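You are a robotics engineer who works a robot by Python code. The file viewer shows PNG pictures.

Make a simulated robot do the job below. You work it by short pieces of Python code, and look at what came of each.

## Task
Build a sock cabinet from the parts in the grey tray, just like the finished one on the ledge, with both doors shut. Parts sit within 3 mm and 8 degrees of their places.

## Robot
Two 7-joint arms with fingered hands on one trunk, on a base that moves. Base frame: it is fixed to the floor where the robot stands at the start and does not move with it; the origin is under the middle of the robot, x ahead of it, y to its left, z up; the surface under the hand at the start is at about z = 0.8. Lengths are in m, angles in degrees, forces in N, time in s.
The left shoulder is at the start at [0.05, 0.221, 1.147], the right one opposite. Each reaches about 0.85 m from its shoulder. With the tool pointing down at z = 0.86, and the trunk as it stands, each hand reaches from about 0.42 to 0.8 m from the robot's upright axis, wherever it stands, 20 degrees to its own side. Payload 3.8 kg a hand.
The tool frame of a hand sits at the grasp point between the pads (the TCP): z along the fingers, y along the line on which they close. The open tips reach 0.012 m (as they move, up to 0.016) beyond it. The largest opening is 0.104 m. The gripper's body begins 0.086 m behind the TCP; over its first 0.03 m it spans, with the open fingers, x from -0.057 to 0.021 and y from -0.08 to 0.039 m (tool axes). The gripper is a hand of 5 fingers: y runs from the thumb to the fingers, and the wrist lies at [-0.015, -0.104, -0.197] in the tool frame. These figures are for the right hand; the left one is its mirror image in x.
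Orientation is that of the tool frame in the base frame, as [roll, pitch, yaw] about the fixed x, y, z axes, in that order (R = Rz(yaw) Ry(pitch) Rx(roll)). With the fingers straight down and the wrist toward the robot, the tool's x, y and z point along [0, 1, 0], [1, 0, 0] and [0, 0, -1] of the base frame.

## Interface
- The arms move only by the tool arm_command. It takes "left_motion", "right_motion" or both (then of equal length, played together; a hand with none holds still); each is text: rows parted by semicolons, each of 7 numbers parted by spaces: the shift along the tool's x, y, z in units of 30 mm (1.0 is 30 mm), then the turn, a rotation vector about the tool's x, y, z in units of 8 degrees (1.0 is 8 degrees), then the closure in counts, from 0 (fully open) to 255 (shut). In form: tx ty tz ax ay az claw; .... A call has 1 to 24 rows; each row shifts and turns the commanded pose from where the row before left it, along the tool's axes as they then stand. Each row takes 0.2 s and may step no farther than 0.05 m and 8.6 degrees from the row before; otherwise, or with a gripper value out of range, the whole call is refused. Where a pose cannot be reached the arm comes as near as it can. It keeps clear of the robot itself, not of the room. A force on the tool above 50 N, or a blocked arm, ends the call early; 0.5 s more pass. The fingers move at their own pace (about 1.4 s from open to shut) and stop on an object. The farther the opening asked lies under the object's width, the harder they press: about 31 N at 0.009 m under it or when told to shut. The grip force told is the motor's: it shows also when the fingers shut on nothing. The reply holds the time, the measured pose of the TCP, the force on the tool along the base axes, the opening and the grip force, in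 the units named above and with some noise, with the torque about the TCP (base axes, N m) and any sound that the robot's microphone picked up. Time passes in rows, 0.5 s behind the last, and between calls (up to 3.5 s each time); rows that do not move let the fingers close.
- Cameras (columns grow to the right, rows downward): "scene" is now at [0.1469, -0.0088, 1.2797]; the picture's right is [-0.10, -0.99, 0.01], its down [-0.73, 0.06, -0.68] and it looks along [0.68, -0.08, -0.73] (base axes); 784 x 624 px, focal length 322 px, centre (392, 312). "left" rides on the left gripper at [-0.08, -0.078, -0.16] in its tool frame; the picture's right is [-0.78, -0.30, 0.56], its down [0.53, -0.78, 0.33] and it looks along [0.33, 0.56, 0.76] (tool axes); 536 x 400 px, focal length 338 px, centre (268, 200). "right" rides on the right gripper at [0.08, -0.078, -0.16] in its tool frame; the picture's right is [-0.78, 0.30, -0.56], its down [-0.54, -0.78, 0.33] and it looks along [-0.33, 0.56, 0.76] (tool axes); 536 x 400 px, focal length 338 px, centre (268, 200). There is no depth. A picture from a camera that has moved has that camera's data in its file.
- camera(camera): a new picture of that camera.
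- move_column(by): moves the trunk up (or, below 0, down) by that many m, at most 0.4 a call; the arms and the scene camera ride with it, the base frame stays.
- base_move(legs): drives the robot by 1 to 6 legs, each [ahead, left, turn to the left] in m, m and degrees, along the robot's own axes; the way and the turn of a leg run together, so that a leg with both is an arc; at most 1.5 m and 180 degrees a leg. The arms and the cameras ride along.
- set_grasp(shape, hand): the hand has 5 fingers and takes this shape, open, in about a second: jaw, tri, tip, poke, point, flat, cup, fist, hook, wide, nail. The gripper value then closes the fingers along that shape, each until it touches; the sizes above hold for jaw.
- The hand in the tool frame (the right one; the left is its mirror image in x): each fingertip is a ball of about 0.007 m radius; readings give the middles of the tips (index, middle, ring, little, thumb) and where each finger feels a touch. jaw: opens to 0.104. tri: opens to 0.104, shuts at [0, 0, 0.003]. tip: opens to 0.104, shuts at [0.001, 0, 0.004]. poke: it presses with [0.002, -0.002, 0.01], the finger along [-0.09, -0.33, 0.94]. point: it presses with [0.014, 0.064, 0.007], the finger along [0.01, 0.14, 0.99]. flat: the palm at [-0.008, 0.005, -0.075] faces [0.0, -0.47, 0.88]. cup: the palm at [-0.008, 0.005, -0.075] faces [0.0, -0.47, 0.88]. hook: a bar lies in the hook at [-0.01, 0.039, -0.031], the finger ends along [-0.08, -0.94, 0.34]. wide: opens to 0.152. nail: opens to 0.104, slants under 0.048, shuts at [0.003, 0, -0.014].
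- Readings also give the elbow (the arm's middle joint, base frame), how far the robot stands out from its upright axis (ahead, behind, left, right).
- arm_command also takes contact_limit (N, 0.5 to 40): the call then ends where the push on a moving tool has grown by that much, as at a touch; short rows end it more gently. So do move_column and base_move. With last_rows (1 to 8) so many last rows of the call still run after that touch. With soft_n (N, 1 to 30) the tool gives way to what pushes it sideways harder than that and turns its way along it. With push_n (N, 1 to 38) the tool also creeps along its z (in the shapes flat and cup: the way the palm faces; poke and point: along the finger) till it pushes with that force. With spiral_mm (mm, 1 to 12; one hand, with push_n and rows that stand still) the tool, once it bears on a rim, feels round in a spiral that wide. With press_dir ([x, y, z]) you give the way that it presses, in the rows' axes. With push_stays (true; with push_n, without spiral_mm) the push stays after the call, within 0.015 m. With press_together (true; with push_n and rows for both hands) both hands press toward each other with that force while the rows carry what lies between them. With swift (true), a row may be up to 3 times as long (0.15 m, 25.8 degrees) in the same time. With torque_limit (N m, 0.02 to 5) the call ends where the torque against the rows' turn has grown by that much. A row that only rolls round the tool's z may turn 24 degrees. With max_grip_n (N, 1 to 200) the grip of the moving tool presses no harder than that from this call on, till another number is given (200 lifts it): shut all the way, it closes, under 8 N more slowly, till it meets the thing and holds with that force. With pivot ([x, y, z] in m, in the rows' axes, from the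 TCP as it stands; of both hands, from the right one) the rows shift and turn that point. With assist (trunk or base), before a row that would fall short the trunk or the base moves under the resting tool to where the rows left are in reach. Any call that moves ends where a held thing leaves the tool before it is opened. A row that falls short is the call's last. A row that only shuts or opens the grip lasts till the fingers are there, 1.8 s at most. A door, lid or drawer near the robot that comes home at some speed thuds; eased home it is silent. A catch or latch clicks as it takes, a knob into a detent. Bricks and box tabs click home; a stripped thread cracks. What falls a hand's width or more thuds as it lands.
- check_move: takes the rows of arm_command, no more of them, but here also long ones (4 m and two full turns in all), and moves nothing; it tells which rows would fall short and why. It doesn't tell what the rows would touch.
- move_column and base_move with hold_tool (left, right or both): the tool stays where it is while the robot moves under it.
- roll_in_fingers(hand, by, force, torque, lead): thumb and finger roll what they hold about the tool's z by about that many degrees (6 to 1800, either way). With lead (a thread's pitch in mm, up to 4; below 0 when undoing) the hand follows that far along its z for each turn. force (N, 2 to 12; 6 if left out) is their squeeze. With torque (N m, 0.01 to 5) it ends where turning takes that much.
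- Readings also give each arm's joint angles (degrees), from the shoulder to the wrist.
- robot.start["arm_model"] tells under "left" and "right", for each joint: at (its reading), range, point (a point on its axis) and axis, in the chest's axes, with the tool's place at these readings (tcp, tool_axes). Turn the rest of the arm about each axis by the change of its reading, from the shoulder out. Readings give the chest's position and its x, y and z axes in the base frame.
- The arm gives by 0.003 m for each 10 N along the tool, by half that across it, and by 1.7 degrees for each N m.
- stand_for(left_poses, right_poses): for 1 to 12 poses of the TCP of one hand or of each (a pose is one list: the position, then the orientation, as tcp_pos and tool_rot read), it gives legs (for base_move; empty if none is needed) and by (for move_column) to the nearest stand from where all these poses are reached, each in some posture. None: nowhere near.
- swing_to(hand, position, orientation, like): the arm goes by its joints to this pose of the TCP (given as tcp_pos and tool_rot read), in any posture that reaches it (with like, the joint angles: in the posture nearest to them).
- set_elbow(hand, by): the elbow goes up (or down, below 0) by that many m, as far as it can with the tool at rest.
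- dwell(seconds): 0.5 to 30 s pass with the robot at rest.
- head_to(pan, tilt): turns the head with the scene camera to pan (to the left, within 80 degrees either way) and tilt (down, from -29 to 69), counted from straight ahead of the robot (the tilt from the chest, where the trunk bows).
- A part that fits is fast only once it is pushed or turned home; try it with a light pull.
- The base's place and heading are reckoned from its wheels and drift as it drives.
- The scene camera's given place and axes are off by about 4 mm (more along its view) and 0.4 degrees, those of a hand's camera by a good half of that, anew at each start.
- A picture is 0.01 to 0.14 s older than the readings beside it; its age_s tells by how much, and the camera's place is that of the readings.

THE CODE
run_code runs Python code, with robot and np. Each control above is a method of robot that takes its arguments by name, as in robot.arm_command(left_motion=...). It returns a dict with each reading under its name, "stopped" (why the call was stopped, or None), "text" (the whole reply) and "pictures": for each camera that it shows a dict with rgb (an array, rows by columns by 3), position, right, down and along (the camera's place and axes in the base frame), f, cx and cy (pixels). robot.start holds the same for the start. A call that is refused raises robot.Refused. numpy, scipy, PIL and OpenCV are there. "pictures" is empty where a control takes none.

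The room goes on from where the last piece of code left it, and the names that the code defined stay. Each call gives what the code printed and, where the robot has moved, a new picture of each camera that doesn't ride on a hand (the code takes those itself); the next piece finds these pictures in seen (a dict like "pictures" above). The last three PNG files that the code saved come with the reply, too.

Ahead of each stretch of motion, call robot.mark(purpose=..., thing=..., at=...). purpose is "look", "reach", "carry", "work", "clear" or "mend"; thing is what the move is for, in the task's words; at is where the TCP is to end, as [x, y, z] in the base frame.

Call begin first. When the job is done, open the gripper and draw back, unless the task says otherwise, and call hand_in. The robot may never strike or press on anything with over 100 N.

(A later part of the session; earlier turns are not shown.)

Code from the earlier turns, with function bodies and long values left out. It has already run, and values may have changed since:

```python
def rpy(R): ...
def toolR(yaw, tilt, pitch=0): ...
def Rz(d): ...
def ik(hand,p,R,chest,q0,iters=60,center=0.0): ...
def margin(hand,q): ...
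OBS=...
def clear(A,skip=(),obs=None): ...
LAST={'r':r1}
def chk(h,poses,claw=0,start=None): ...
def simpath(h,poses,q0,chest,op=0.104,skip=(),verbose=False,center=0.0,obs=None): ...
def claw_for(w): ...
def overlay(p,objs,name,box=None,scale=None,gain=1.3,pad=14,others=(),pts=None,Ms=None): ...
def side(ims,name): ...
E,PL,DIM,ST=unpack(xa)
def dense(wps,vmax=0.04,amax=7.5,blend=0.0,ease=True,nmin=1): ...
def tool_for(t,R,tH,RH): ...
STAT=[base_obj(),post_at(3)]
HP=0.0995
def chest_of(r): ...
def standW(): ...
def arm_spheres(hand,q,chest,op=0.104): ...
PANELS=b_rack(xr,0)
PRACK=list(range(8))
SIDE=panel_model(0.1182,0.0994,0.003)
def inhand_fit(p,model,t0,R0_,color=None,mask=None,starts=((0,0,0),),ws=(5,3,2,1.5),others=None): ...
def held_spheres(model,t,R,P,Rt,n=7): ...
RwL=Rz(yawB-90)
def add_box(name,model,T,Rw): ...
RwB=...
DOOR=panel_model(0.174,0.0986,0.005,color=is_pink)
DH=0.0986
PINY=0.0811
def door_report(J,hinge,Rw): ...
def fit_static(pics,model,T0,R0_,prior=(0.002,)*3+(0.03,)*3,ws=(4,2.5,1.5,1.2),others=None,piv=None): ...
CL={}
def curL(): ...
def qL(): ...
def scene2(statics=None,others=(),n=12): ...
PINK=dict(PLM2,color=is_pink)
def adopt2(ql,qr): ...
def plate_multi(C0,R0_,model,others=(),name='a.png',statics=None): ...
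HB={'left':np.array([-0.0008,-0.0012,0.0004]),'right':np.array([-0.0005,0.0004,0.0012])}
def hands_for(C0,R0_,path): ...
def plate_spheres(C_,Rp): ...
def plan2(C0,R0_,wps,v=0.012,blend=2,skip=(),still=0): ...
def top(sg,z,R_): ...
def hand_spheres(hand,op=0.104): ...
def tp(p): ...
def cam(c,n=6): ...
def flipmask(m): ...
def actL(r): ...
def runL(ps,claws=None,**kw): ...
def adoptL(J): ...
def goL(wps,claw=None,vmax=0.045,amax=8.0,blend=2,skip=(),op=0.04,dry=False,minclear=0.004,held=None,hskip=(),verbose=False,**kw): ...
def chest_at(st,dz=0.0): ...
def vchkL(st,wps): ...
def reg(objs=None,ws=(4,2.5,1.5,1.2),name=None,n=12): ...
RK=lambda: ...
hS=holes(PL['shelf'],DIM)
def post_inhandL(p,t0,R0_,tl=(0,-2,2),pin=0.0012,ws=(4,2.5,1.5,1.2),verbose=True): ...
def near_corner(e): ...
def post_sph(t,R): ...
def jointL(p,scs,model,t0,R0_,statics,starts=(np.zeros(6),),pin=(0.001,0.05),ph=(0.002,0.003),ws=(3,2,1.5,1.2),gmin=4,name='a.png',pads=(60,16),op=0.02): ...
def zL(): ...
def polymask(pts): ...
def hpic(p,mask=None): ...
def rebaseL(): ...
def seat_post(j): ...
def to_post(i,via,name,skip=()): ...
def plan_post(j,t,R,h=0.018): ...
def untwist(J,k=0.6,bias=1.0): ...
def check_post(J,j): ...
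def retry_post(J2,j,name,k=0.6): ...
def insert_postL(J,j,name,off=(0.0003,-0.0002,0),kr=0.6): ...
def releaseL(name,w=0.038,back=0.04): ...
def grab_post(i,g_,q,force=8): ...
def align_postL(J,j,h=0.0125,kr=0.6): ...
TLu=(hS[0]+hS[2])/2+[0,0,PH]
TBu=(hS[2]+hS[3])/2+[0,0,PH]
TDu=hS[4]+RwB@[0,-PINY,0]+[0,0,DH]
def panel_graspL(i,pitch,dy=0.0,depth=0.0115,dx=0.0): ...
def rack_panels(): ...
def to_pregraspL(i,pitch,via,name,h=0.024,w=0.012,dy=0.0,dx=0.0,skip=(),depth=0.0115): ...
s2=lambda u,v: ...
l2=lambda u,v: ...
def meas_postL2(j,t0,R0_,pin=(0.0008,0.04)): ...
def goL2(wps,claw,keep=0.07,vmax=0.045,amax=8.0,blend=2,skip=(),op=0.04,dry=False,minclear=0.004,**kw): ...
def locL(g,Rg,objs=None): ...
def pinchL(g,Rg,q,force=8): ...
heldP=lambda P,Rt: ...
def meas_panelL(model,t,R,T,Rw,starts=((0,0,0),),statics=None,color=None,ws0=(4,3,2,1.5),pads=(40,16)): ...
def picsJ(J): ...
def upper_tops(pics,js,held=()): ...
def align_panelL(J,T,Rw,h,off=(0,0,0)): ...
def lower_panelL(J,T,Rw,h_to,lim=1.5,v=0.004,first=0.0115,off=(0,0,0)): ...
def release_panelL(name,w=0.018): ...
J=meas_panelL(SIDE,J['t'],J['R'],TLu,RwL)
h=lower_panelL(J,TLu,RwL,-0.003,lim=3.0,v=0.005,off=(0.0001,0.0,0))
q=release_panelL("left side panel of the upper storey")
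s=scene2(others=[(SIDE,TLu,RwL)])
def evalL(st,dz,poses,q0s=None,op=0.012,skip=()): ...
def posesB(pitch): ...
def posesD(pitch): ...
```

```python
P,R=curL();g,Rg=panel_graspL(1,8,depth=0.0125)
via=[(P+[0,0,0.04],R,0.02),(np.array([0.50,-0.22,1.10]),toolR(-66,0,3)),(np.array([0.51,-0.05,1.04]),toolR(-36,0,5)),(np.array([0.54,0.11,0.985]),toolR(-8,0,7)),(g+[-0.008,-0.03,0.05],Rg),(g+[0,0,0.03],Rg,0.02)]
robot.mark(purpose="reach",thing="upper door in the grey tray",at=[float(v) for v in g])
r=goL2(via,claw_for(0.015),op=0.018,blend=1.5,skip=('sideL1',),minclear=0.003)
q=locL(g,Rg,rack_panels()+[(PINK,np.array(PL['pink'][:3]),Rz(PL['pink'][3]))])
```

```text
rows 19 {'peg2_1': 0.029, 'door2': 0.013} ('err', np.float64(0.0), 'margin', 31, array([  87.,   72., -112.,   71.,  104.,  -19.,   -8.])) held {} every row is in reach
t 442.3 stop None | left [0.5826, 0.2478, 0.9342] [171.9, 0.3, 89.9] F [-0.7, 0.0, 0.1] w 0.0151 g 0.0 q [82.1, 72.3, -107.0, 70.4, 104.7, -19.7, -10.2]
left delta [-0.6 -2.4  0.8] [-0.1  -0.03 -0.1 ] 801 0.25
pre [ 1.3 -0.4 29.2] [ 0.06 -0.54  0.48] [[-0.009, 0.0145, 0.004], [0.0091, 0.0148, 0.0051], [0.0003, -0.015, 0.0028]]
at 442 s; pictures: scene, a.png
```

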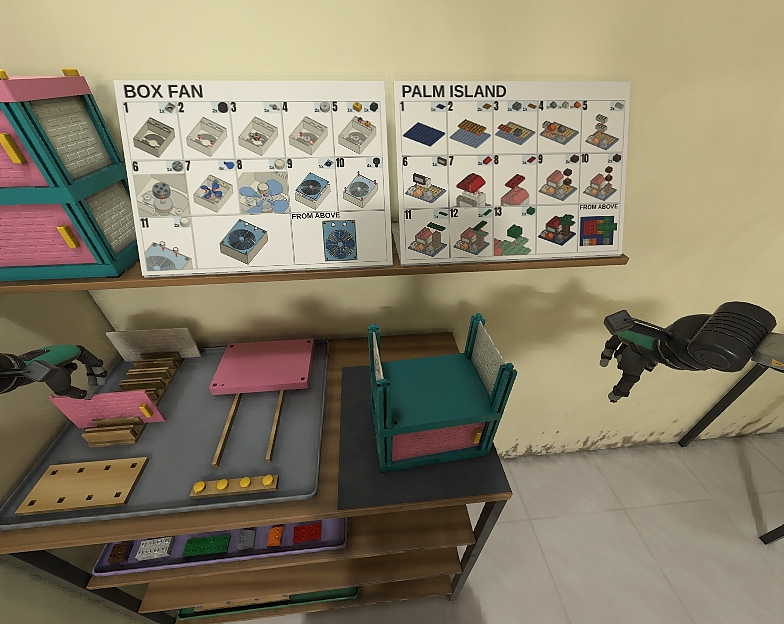

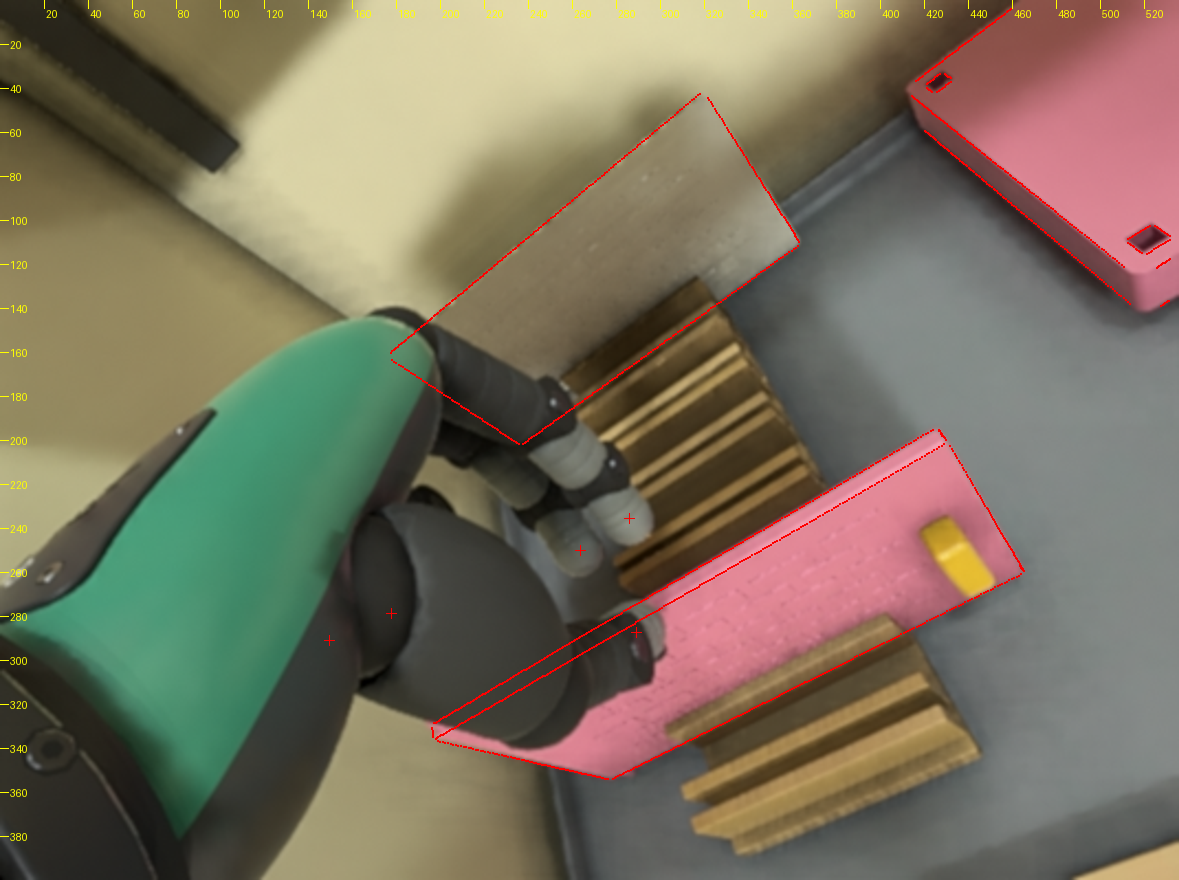

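```python
r=pinchL(g,Rg,q,force=9)
tP=Rg.T@(PANELS[1][1]-g);RP_=Rg.T@PANELS[1][2]
robot.mark(purpose="carry",thing="upper door",at=[float(v) for v in TDu+[0,0,-0.009]])
r=runL(dense([curL(),(g+[0,0,0.012],Rg,0.006),(g+[0,0,0.052],Rg,0.013)],blend=1),255)
p=cam('left',8);tP,RP_,q_,ob=inhand_fit(p,DOOR,tP,RP_,starts=((0,0,0),(0,2,0),(0,-2,0),(2,0,0),(-2,0,0)))
overlay(q_,ob,'a.png',box=(130,130,536,400),scale=2.8,gain=1.1)
PRACK.remove(1);OBS.pop('door2');OBS.pop('handle')
print(hS[4],TDu,RwB.T@(TDu+RwB@[0,PINY,-DH]-hS[4]),STAT[8][1],rpy(STAT[8][2]))
```

```text
t 444.0 stop None | left [0.5808, 0.247, 0.9034] [172.0, -0.2, 90.6] F [-0.5, 0.2, -1.0] w 0.0151 g 0.0 q [77.7, 70.0, -106.6, 67.9, 106.0, -15.9, -11.1]
t 445.7 stop None | left [0.5807, 0.2471, 0.9031] [172.0, -0.2, 90.7] F [0.3, -1.0, -0.9] w 0.0026 g 8.7 q [77.7, 70.0, -106.6, 67.9, 105.9, -15.9, -11.0]
    left_mean force: [0.14, -0.14, 0.15] | left_touch: [[-0.0095, 0.0019, 0.0036], [0.0091, 0.0027, 0.0028], -, -, [-0.0004, -0.0031, 0.003]]
[[-0.009, 0.0061, 0.0036], [0.0082, 0.007, 0.0033], [-0.0001, -0.0086, 0.002]]
t 447.5 stop None | left [0.5812, 0.2478, 0.9567] [172.0, -0.3, 90.6] F [0.5, -0.7, -0.5] w 0.0025 g 8.9 q [89.3, 74.3, -111.7, 73.9, 99.2, -21.7, -4.1]
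    left_touch: [[-0.0092, 0.0019, 0.0038], [0.0092, 0.0019, 0.0032], -, -, [0.0001, -0.0027, 0.0029]]
inhand [229, 229, 229, 229, 229] [ 0.0015  0.0004 -0.0087] turn [-0.3 -1.2 -0.6] 255 0.08
[ 0.4406 -0.3277  0.9506] [ 0.4463 -0.4086  1.0492] [ 0.  0. -0.] [ 0.4481 -0.409   0.9275] [0.3194 0.2681 4.9645]
at 448 s; pictures: scene, a.png
```

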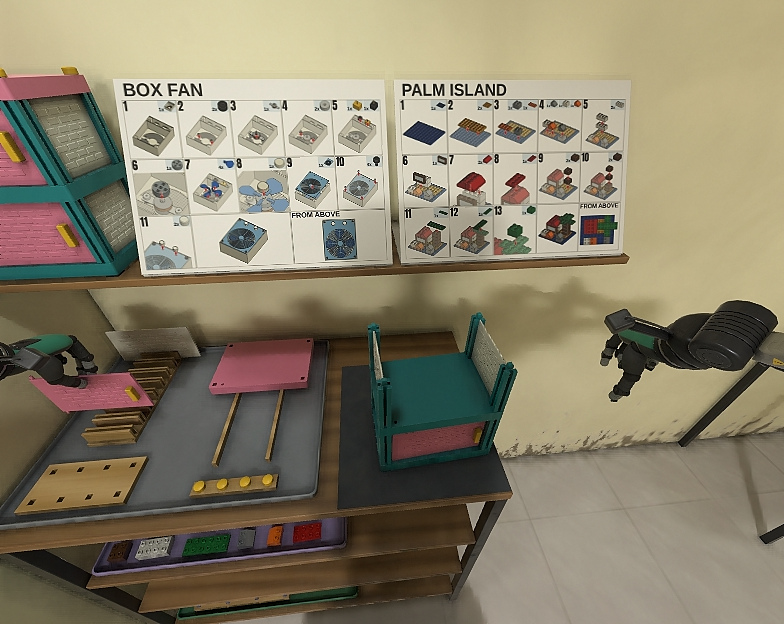

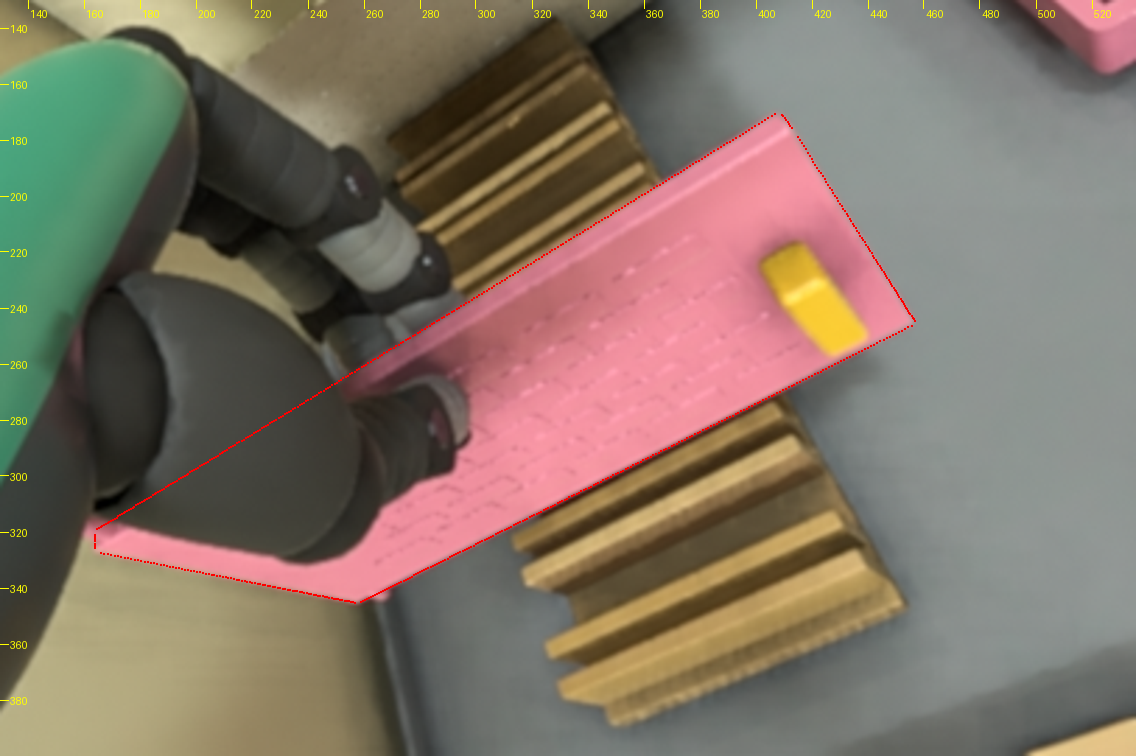

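```python
rebaseL();CL['p']=CL['p']+HB['left'];P,R=curL();print(P)
Ph,Rt=tool_for(TDu,RwB,tP,RP_);print(Ph,rpy(Rt))
heldD=lambda P,Rt:np.r_[held_spheres(DOOR,tP,RP_,P,Rt),[[*(P+Rt@(tP+RP_@[0,PINY,-DH-0.006])),0.003]]]
wp=[(P+[-0.02,-0.04,0.015],R,0.03),(np.array([0.46,0.0,1.03]),Rt),(np.array([0.402,-0.18,1.06]),Rt),(Ph+RwB@[-0.04,0.05,0.02],Rt),(Ph+RwB@[-0.03,0,0.018],Rt,0.02)]
ps=goL(wp,255,op=0.005,dry=True,held=heldD)
print(chk('left',ps[1::2]+[(Ph+[0,0,0.012],Rt),(Ph,Rt)],255,start=curL()))
_=simpath('left',ps[1::2]+[(Ph,Rt)],qL(),chest_of(LAST['r']),op=0.003,verbose=True)
```

```text
[0.5808 0.2414 0.9576]
[ 0.447  -0.41    1.0405] [173.4365  -0.2942  94.6418]
rows 20 {'post0_1': 0.011, 'peg0_1': 0.01, 'sideL1': 0.024} ('err', np.float64(0.0), 'margin', 2, array([ 94.,  -1., -98., 103.,  50., -96., 109.])) held {'shelf': 0.019, 'post1_1': 0.019, 'post0_1': 0.018} every row is in reach
every row is in reach
[0.568 0.216 0.967] [  94.   78. -115.   84.   84.  -23.   12.] 0.0 [0.132 0.225 1.271] {}
[0.534 0.148 0.988] [  98.   84. -115.  103.   58.  -32.   39.] 0.0 [0.101 0.233 1.274] {}
[0.496 0.072 1.01 ] [  99.   87. -113.  121.   45.  -45.   57.] 0.0 [0.089 0.235 1.274] {}
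[ 0.459 -0.006  1.03 ] [ 100.   83. -112.  134.   39.  -59.   71.] 0.0 [0.109 0.231 1.278] {}
[ 0.432 -0.088  1.045] [ 100.   70. -110.  141.   38.  -73.   86.] 0.0 [0.17  0.21  1.289] {}
[ 0.407 -0.171  1.057] [ 100.   51. -106.  141.   42.  -86.  100.] 0.0 [0.249 0.155 1.301] {}
[ 0.403 -0.258  1.06 ] [  98.   30. -102.  132.   47.  -94.  108.] 0.0 [0.31  0.068 1.302] {'post0_1': 0.03, 'peg0_1': 0.035, 'sideL1': 0.038}
[ 0.404 -0.344  1.06 ] [ 96.  12. -99. 118.  49. -97. 111.] 0.0 [ 0.336 -0.02   1.297] {'post0_1': 0.017, 'peg0_1': 0.019, 'sideL1': 0.031}
[ 0.412 -0.393  1.059] [ 95.   3. -98. 108.  50. -97. 110.] 0.0 [ 0.338 -0.068  1.293] {}
[ 0.417 -0.412  1.059] [ 95.  -1. -98. 103.  50. -96. 109.] 0.0 [ 0.337 -0.086  1.291] {}
[ 0.447 -0.41   1.041] [  93.   -0. -100.   99.   48.  -91.  106.] 0.0 [ 0.337 -0.083  1.283] {}
at 448 s; pictures: scene
```

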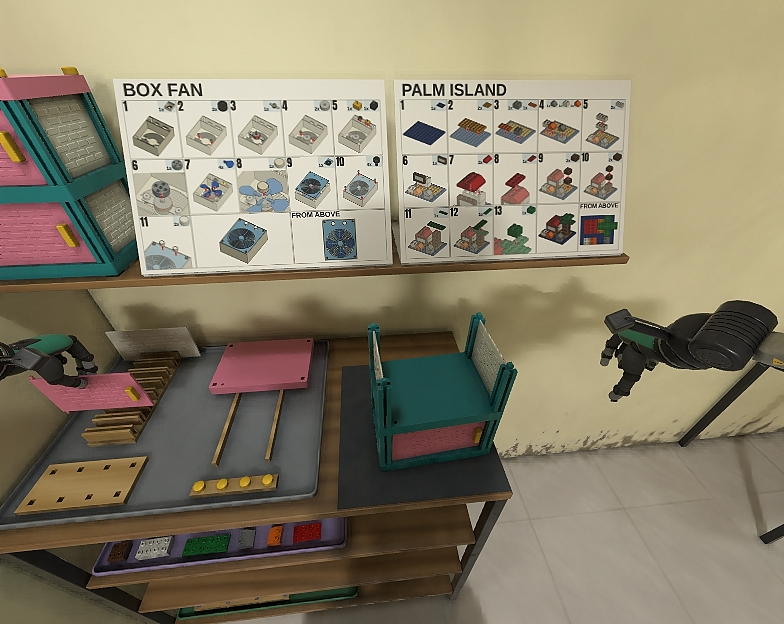

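```python
wp=[(P+[-0.015,-0.04,0.015],R,0.03),(np.array([0.475,-0.04,1.045]),Rt),(np.array([0.406,-0.19,1.082]),Rt),(Ph+RwB@[-0.04,0.075,0.042],Rt),(Ph+RwB@[-0.035,0.012,0.026],Rt,0.035),(Ph+RwB@[-0.028,0,0.018],Rt,0.012)]
ps=goL(wp,255,op=0.005,dry=True,held=heldD)
r=goL(wp,255,op=0.005,held=heldD,minclear=0.013)
def meas_doorL(t,R,starts=((0,0,0),)):
    p=cam('left',8);t,R,q_,ob=inhand_fit(p,DOOR,t,R,starts=starts,ws=(4,3,2,1.5));s=scene2(others=ob)
    J=jointL(p,[s],DOOR,t,R,STAT,pin=(0.001,0.05),ph=(0.002,0.004),gmin=6,pads=(40,16));door_report(J,hS[4],RwB);return J
J=meas_doorL(tP,RP_,starts=((0,0,0),(0,2,0),(0,-2,0),(2,0,0),(-2,0,0)))
```

```text
rows 20 {'post0_1': 0.026, 'peg0_1': 0.023} ('err', np.float64(0.0), 'margin', 4, array([ 96.,  -1., -99., 103.,  51., -95., 110.])) held {'shelf': 0.018, 'post1_1': 0.017, 'peg1_1': 0.025, 'post0_1': 0.016, 'peg0_1': 0.023} every row is in reach
t 452.0 stop None | left [0.4284, -0.4087, 1.0556] [173.6, -0.5, 95.4] F [0.9, 0.1, -1.3] w 0.0026 g 9.2 q [94.5, -0.7, -98.8, 102.3, 49.8, -95.2, 108.6]
    left_touch: [[-0.0079, 0.0011, 0.0026], [0.0104, 0.0024, 0.0028], -, -, [-0.0003, -0.0032, 0.0023]]
inhand [127, 127, 127, 127, 74] [ 0.0012  0.0006 -0.0088] turn [ 0.1 -0.3 -0.5] 174 0.14
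scene [-0.2  0.1  0.1] [ 0.02 -0.04 -0.02] 890 0.23
scores [1401] inhand [ 0.0012  0.0004 -0.0092] d [-0.1  0.   0. ] hand shift [ 0.9  1.  -0.6] [-0.07  0.01  0.29] n 2223 med 0.29
pin tip [-23.7  -1.2   7.2] top pin [-24.   -1.6 114.8] right bottom [ -23.4 -169.3   15.5] right top [ -23.6 -169.7  114.1]
at 452 s; pictures: scene, a.png
```

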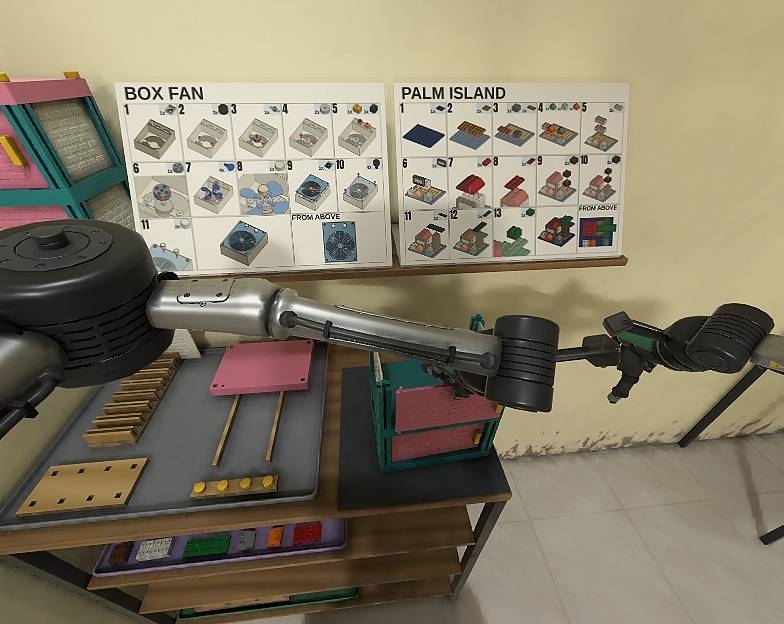

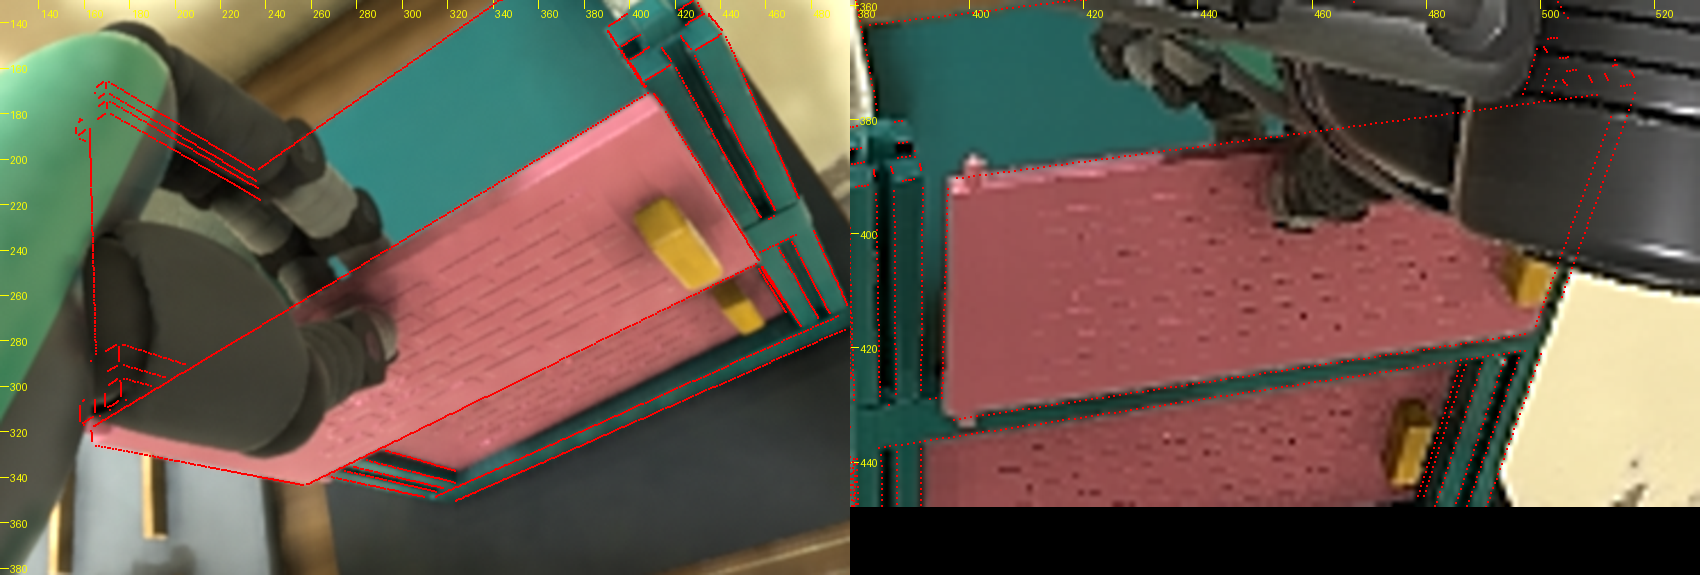

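```python
adoptL(J);Ph,Rt=tool_for(TDu,RwB,J['t'],J['R'])
ps=dense([curL(),(Ph+RwB@[-0.016,0.0003,0.0135],Rt,0.005),(Ph+RwB@[0,0.0002,0.012],Rt,0.005)],blend=0,ease=False)
r=runL(ps,255,contact_limit=2.0)
J=meas_doorL(J['t'],J['R'])
```

```text
t 453.4 stop None | left [0.4523, -0.4047, 1.0531] [173.7, -0.1, 95.5] F [-0.1, 0.5, -0.4] w 0.0027 g 8.9 q [93.9, 0.8, -99.0, 99.6, 48.8, -92.2, 106.0]
    left_touch: [[-0.0072, 0.0012, 0.0032], [0.0101, 0.0017, 0.0029], -, -, [-0.0005, -0.0034, 0.0032]]
inhand [231] [ 0.0017  0.0006 -0.0089] turn [-0.3 -0.1 -0.7] 261 0.09
scene [-0.2  0.3  0.3] [ 0.02 -0.03 -0.03] 1035 0.22
scores [2024] inhand [ 0.0017  0.0005 -0.009 ] d [-0. -0.  0.] hand shift [ 1.5  1.1 -0.7] [-0.01  0.14  0.1 ] n 3021 med 0.24
pin tip [ 1.8 -0.3  2.6] top pin [  1.5   0.9 110.2] right bottom [  -0.6 -168.2   13.5] right top [  -0.9 -167.1  112.1]
at 453 s; pictures: scene, a.png
```

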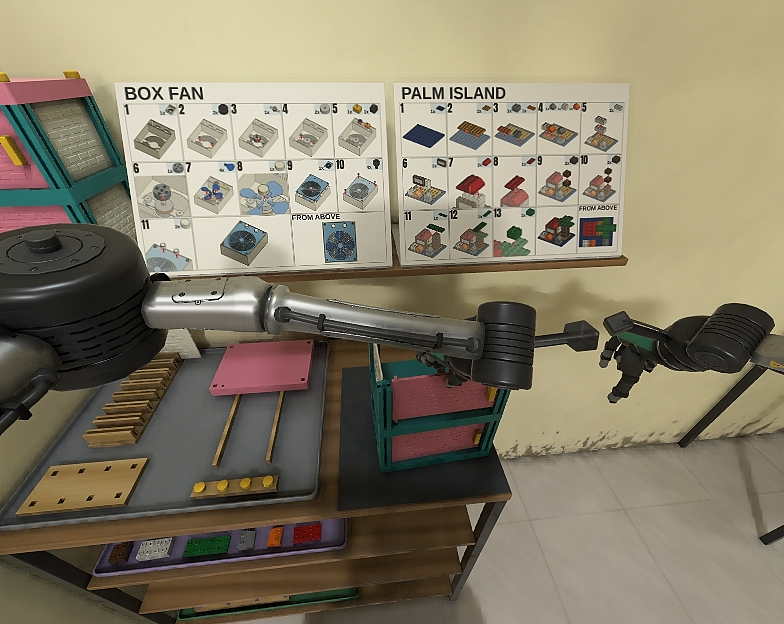

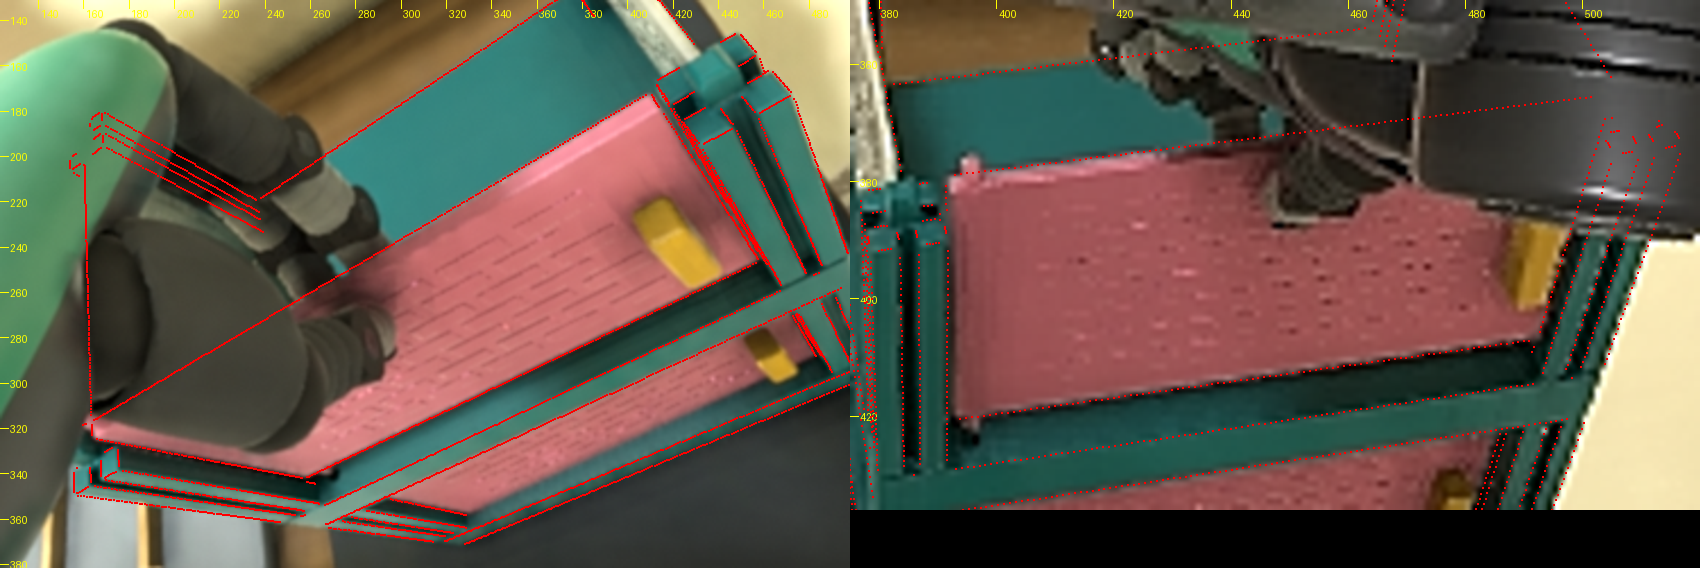

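```python
adoptL(J);Ph,Rt=tool_for(TDu+RwB@[0.0002,0,0],RwB,J['t'],J['R']);h0=curL()[0][2]-Ph[2];z0=zL()
ps=[(Ph+[0,0,h],Rt) for h in (0.0118,0.0118,0.008,0.004,0.0,-0.003)]
r=runL(ps,255,contact_limit=2.5);print('above home',round((h0+zL()-z0)*1000,1))
J=meas_doorL(J['t'],J['R'])
```

```text
t 455.3 stop stopped in row 6 (left hand): the force on the tool changed by as much as was asked; the commanded pose now lies on the row's line, as far along as the tool got | left [0.4523, -0.4064, 1.0403] [174.1, -0.6, 96.0] F [-0.2, 0.4, -0.2] w 0.0024 g 9.3 q [92.6, -0.1, -99.9, 98.3, 48.1, -92.1, 106.2]
    left_touch: [[-0.0091, 0.0015, 0.0037], [0.0105, 0.0024, 0.003], -, -, [0.0004, -0.0026, 0.0032]]
above home -0.3
inhand [227] [ 0.0021 -0.0001 -0.0099] turn [-0.3  0.1 -0.2] 253 0.08
scene [-0.2  0.1  0.3] [ 0.02 -0.02 -0.03] 991 0.22
scores [1890] inhand [ 0.0022 -0.     -0.0099] d [ 0.2 -0.1  0.1] hand shift [ 1.9  0.7 -1.2] [0.02 0.11 0.2 ] n 2991 med 0.26
pin tip [ 0.1 -0.2 -9.4] top pin [ 1.1  0.5 98.2] right bottom [  -1.4 -168.3    0.7] right top [  -0.5 -167.6   99.3]
at 455 s; pictures: scene, a.png
```

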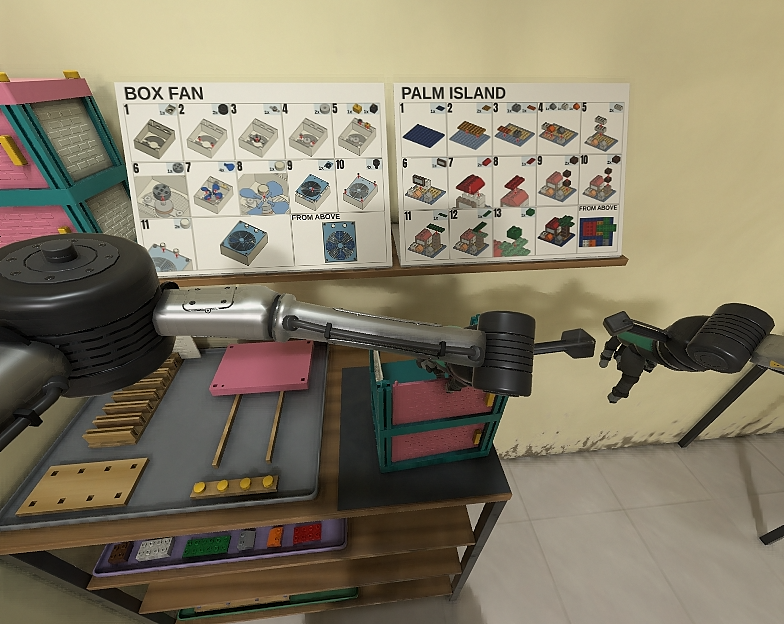

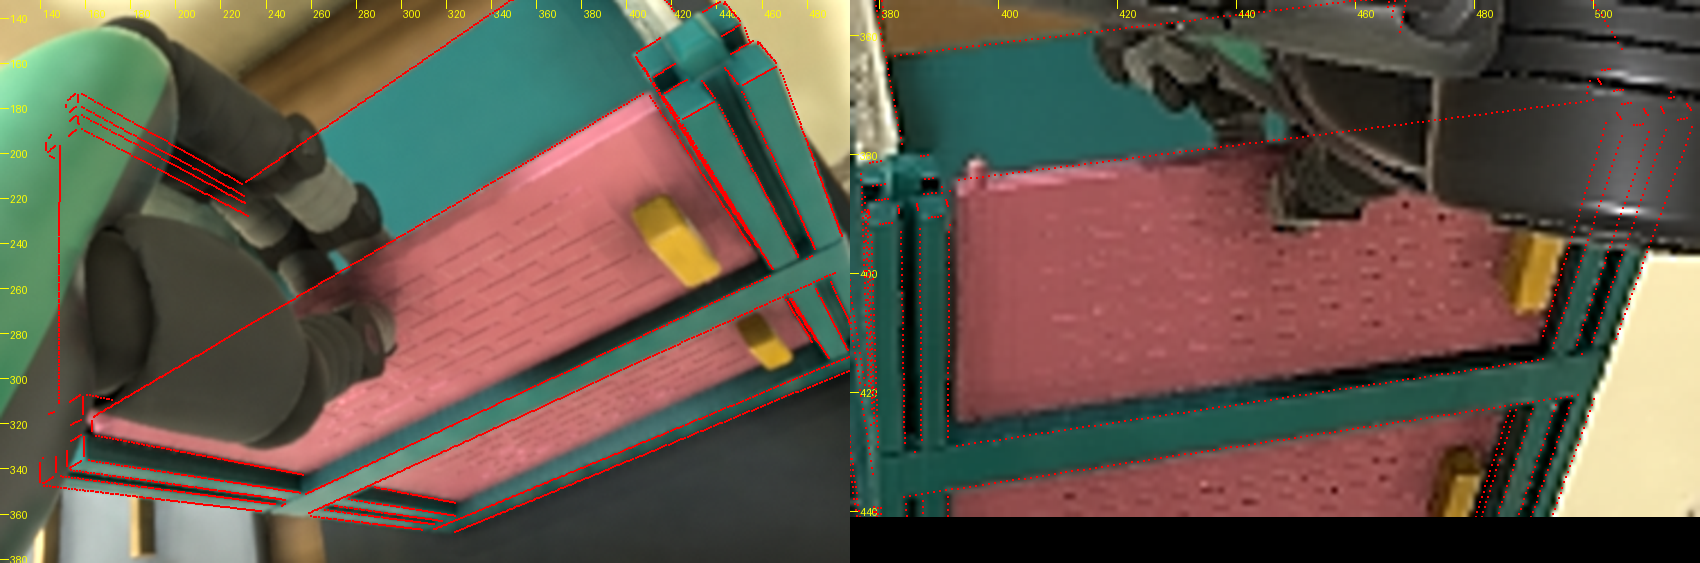

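```python
q=release_panelL("upper door",w=0.022)
s=scene2(others=[(DOOR,TDu,RwB)]);q['mask']=None
o=fit_static([q,s],DOOR,J['T'],J['Rw'],prior=(0.002,)*3+(0.03,)*3);door_report(o,hS[4],RwB)
side([overlay(q,[(DOOR,o['T'],o['Rw'])],None,box=(130,130,500,400),scale=2.8,gain=1.0,others=STAT),overlay(s,[(DOOR,o['T'],o['Rw'])],None,box=(370,360,520,450),scale=5.5,gain=1.4,others=STAT)],'a.png')
```

```text
t 457.0 stop None | left [0.4521, -0.4065, 1.0404] [174.1, -0.6, 96.0] F [-0.3, 0.4, -0.9] w 0.0217 g 0.1 q [92.6, -0.1, -99.9, 98.3, 48.1, -92.1, 106.2]
    left_mean force: [0.03, 0.1, 0.12]
left delta [ 0.1 -1.5 -0. ] [0.05 0.   0.27] 1807 0.32
scene [-0.2  0.2  0.3] [ 0.02 -0.03 -0.03] 992 0.23
fit n 119 med 0.17 d [-0.9 -0.  -0.2] [-0.05  0.01  0.34]
pin tip [-1.3 -0.3 -9.7] top pin [-0.3  0.5 97.9] right bottom [  -1.8 -168.3    0.6] right top [  -0.9 -167.6   99.2]
at 457 s; pictures: scene, a.png
```

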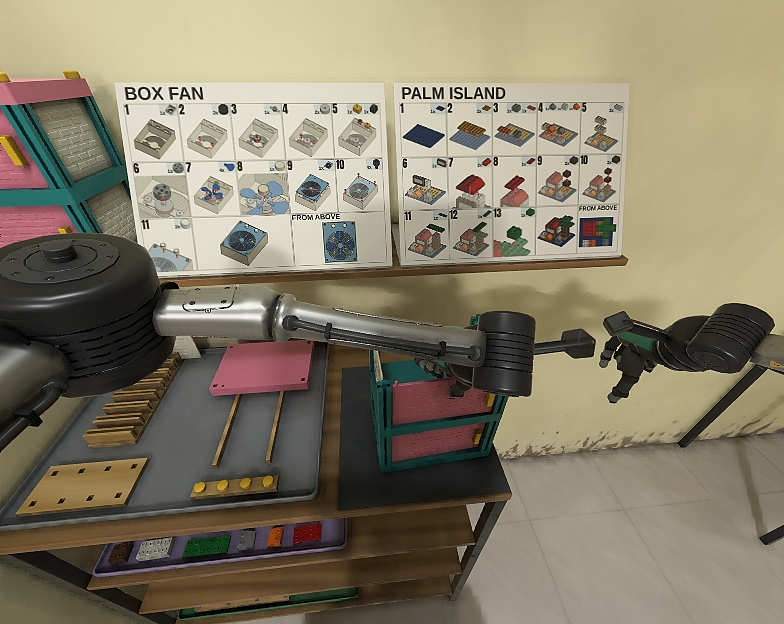

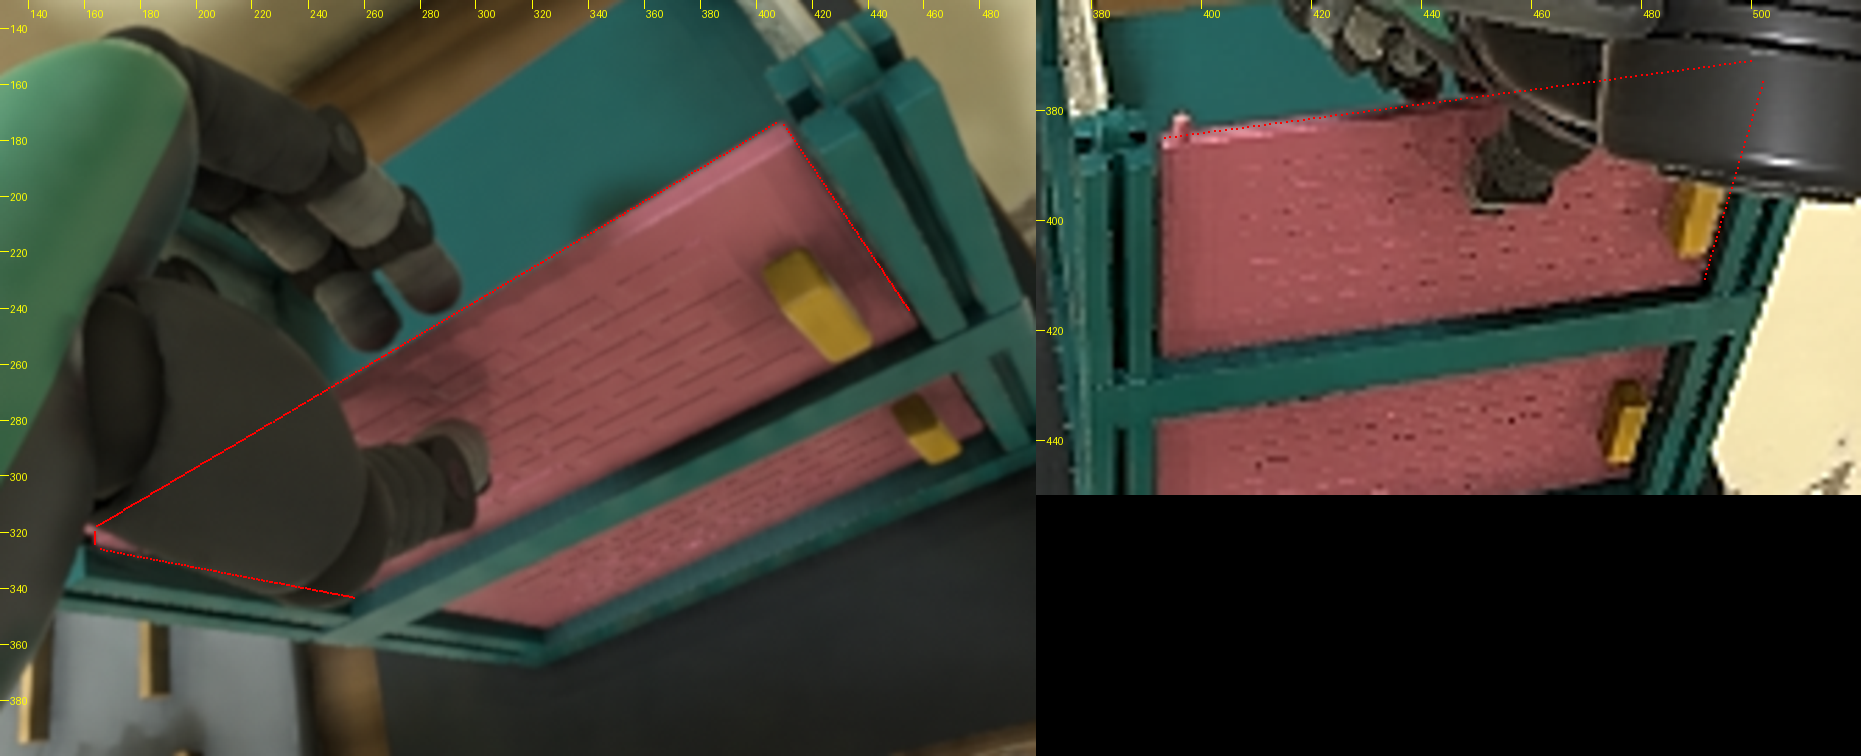

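```python
STAT.append((DOOR,TDu.copy(),RwB.copy()));add_box('door1',DOOR,TDu,RwB)
import linecache
ks=sorted([k for k in linecache.cache if k.startswith('code')],key=lambda s:int(s[4:]));print(len(ks))
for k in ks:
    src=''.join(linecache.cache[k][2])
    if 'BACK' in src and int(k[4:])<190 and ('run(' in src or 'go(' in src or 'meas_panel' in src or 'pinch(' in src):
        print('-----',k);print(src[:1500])
```

```text
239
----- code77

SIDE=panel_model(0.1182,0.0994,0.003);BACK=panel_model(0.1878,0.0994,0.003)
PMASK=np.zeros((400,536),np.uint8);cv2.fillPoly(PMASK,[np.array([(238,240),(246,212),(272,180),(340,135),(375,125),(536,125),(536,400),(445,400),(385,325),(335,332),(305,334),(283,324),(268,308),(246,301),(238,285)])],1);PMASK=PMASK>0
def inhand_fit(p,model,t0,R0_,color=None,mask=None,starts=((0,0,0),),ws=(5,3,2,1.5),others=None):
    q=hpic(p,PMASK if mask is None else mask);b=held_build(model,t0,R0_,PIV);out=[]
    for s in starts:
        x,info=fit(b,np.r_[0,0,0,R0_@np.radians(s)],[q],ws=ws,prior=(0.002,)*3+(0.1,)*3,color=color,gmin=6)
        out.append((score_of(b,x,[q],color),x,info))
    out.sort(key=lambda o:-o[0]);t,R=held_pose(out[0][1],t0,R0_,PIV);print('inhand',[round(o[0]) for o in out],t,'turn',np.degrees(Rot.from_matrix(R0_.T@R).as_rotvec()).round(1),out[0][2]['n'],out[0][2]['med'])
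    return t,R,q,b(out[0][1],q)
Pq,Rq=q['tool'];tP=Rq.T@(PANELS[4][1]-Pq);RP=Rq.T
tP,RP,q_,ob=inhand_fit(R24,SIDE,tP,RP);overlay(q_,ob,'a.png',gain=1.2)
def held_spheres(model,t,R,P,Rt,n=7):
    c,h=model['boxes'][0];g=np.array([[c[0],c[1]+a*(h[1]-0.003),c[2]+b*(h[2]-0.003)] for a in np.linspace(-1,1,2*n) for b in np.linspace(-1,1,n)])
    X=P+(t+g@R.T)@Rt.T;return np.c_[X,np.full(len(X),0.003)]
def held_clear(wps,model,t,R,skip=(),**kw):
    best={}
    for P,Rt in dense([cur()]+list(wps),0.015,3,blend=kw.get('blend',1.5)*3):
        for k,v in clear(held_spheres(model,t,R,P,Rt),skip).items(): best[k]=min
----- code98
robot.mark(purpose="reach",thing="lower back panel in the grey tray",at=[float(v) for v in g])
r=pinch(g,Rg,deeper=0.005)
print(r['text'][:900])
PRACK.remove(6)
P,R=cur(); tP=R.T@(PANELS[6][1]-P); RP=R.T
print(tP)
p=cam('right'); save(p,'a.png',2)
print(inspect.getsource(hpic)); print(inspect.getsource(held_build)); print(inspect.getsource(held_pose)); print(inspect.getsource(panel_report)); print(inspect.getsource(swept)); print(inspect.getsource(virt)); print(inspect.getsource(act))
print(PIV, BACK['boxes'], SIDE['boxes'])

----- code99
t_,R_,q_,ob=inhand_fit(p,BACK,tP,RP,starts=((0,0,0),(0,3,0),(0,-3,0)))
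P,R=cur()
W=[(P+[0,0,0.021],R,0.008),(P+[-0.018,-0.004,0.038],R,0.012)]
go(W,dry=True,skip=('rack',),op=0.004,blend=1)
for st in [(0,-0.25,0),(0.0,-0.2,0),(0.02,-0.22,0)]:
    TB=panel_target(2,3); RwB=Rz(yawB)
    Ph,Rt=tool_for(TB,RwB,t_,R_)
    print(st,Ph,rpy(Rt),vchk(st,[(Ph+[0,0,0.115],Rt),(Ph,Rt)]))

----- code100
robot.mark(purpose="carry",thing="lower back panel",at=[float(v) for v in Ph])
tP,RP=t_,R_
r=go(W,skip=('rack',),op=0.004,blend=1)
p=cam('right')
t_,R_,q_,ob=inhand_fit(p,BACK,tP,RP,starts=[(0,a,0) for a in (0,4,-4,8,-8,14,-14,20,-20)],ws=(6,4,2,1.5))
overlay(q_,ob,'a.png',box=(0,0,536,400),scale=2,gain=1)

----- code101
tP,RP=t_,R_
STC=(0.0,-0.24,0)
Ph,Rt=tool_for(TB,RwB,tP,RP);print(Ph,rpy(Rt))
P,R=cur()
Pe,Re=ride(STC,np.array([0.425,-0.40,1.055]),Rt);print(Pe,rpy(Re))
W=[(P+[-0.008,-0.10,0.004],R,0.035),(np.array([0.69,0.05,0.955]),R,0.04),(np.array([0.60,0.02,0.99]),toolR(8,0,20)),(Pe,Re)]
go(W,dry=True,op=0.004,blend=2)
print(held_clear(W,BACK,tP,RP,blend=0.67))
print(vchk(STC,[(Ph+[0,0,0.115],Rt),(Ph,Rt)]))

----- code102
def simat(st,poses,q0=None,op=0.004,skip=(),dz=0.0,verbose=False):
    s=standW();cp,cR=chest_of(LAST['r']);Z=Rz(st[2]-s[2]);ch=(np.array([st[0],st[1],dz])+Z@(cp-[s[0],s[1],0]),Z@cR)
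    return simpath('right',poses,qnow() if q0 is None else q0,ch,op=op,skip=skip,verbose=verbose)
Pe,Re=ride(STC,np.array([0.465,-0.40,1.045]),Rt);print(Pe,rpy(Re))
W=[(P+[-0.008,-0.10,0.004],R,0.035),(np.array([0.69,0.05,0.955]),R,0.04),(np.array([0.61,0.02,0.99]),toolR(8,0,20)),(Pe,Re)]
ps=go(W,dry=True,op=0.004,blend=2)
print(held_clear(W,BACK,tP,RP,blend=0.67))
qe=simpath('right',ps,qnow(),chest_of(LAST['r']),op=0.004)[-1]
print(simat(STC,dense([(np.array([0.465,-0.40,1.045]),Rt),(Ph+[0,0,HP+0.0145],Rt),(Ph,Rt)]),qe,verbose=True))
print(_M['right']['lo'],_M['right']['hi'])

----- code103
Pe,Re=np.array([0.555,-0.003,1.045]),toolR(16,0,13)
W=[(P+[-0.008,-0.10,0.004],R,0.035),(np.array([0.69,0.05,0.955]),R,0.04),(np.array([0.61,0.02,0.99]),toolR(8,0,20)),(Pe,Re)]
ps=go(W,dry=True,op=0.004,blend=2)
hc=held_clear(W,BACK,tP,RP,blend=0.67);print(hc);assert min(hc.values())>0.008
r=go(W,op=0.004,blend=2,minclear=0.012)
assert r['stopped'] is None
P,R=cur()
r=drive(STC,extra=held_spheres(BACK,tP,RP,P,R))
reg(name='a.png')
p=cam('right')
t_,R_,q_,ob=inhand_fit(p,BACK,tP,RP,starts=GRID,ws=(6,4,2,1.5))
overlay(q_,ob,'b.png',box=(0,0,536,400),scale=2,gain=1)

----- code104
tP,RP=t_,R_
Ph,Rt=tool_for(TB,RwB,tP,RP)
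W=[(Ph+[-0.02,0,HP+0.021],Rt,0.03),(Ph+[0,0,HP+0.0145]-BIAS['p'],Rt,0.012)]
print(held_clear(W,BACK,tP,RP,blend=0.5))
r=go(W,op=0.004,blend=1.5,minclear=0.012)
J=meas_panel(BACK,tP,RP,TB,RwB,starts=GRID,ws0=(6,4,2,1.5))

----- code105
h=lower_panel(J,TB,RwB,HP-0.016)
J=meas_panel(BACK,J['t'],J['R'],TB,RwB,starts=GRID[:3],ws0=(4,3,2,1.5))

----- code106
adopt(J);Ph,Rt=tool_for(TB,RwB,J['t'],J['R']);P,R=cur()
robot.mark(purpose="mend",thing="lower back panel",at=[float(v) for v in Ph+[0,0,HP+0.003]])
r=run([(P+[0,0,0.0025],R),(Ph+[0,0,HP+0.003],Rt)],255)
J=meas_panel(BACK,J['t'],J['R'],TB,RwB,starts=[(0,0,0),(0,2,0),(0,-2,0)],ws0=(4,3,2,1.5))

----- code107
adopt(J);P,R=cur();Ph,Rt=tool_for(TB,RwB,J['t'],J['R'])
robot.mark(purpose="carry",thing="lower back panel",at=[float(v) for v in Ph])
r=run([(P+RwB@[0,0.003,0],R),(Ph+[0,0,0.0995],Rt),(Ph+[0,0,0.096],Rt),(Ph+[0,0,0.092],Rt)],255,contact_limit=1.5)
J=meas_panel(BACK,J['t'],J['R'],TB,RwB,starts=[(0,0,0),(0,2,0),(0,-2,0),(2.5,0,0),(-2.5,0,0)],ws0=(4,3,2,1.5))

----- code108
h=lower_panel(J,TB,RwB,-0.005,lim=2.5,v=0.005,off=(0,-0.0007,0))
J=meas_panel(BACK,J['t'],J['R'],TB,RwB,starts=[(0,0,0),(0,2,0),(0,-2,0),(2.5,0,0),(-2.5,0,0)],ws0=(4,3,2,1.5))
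at 457 s; pictures: none, as the robot has not moved
```

```python
P,R=curL()
via=[(P+[0,0,0.04],R,0.02),(np.array([0.46,-0.35,1.115]),toolR(3,0,10)),(np.array([0.50,-0.10,1.155]),toolR(0,0,18)),(np.array([0.545,0.12,1.175]),toolR(0,0,28))]
ps=goL2(via,claw_for(0.013),op=0.022,blend=1.5,skip=('door1',),dry=True)
for dz in(-0.2,-0.23,-0.26):
  for pitch in (26,28,30,33):
    g,Rg=panel_graspL(7,pitch);sc,o=evalL(tuple(standW()),dz,[(g,Rg),(g+[-0.018,0,0.038],Rg)],skip=('back2',),q0s=[np.array([60,40,-60,50,70,-30,-10.]),np.array([80,30,-90,30,90,-10,-10.])]);print(dz,pitch,[(round(x[0],3),round(x[1]),round(x[2],3),x[3]) for x in o])
  for pitch in (8,13,20):
    sc,o=evalL(tuple(standW()),dz,posesB(pitch)[2:]);print('  place',pitch,[(round(x[0],3),round(x[1]),round(x[2],3),x[3]) for x in o])
```

```text
rows 16 {} ('err', np.float64(0.0), 'margin', 10, array([ 105.,   95., -100.,  118.,   54.,  -36.,   42.])) held {} every row is in reach
[201, 201, 201, 201, 223, 223, 223, 223, 223, 223, 223, 223, 223, 223, 223, 223]
-0.2 26 [(np.float64(0.021), 0, 0.021, 'wallB'), (np.float64(0.005), 0, 0.014, 'ledge')]
-0.2 28 [(np.float64(0.014), 1, 0.02, 'wallB'), (np.float64(0.008), 0, 0.019, 'ledge')]
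-0.2 30 [(np.float64(0.004), 10, 0.018, 'wallB'), (np.float64(0.0), 35, 0.035, 'wallB')]
-0.2 33 [(np.float64(0.0), 18, 0.019, 'wallB'), (np.float64(0.0), 38, 0.037, 'wallB')]
  place 8 [(np.float64(0.0), 15, 0.017, 'poster'), (np.float64(0.0), 22, 0.014, 'ledge')]
  place 13 [(np.float64(0.0), 18, 0.02, 'poster'), (np.float64(0.0), 23, 0.021, 'ledge')]
  place 20 [(np.float64(0.0), 21, 0.025, 'poster'), (np.float64(0.0), 24, 0.03, 'ledge')]
-0.23 26 [(np.float64(0.015), 3, 0.019, 'wallB'), (np.float64(0.005), 0, 0.015, 'ledge')]
-0.23 28 [(np.float64(0.011), 18, 0.019, 'wallB'), (np.float64(0.0), 32, 0.033, 'wallB')]
-0.23 30 [(np.float64(0.0), 10, 0.017, 'wallB'), (np.float64(0.0), 35, 0.035, 'wallB')]
-0.23 33 [(np.float64(0.0), 23, 0.019, 'wallB'), (np.float64(0.0), 39, 0.037, 'wallB')]
  place 8 [(np.float64(0.0), 12, 0.017, 'poster'), (np.float64(0.0), 21, 0.014, 'ledge')]
  place 13 [(np.float64(0.0), 15, 0.02, 'poster'), (np.float64(0.0), 22, 0.021, 'ledge')]
  place 20 [(np.float64(0.0), 19, 0.025, 'poster'), (np.float64(0.0), 24, 0.03, 'ledge')]
-0.26 26 [(np.float64(0.013), 7, 0.019, 'wallB'), (np.float64(0.003), 0, 0.017, 'ledge')]
-0.26 28 [(np.float64(0.009), 0, 0.018, 'wallB'), (np.float64(0.007), 0, 0.021, 'ledge')]
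-0.26 30 [(np.float64(0.0), 14, 0.017, 'wallB'), (np.float64(0.0), 34, 0.035, 'wallB')]
-0.26 33 [(np.float64(0.0), 25, 0.019, 'wallB'), (np.float64(0.0), 39, 0.037, 'wallB')]
  place 8 [(np.float64(0.0), 6, 0.017, 'poster'), (np.float64(0.0), 19, 0.014, 'ledge')]
  place 13 [(np.float64(0.0), 12, 0.02, 'poster'), (np.float64(0.0), 21, 0.021, 'ledge')]
  place 20 [(np.float64(0.0), 16, 0.025, 'poster'), (np.float64(0.0), 23, 0.03, 'ledge')]
at 457 s; pictures: scene
```

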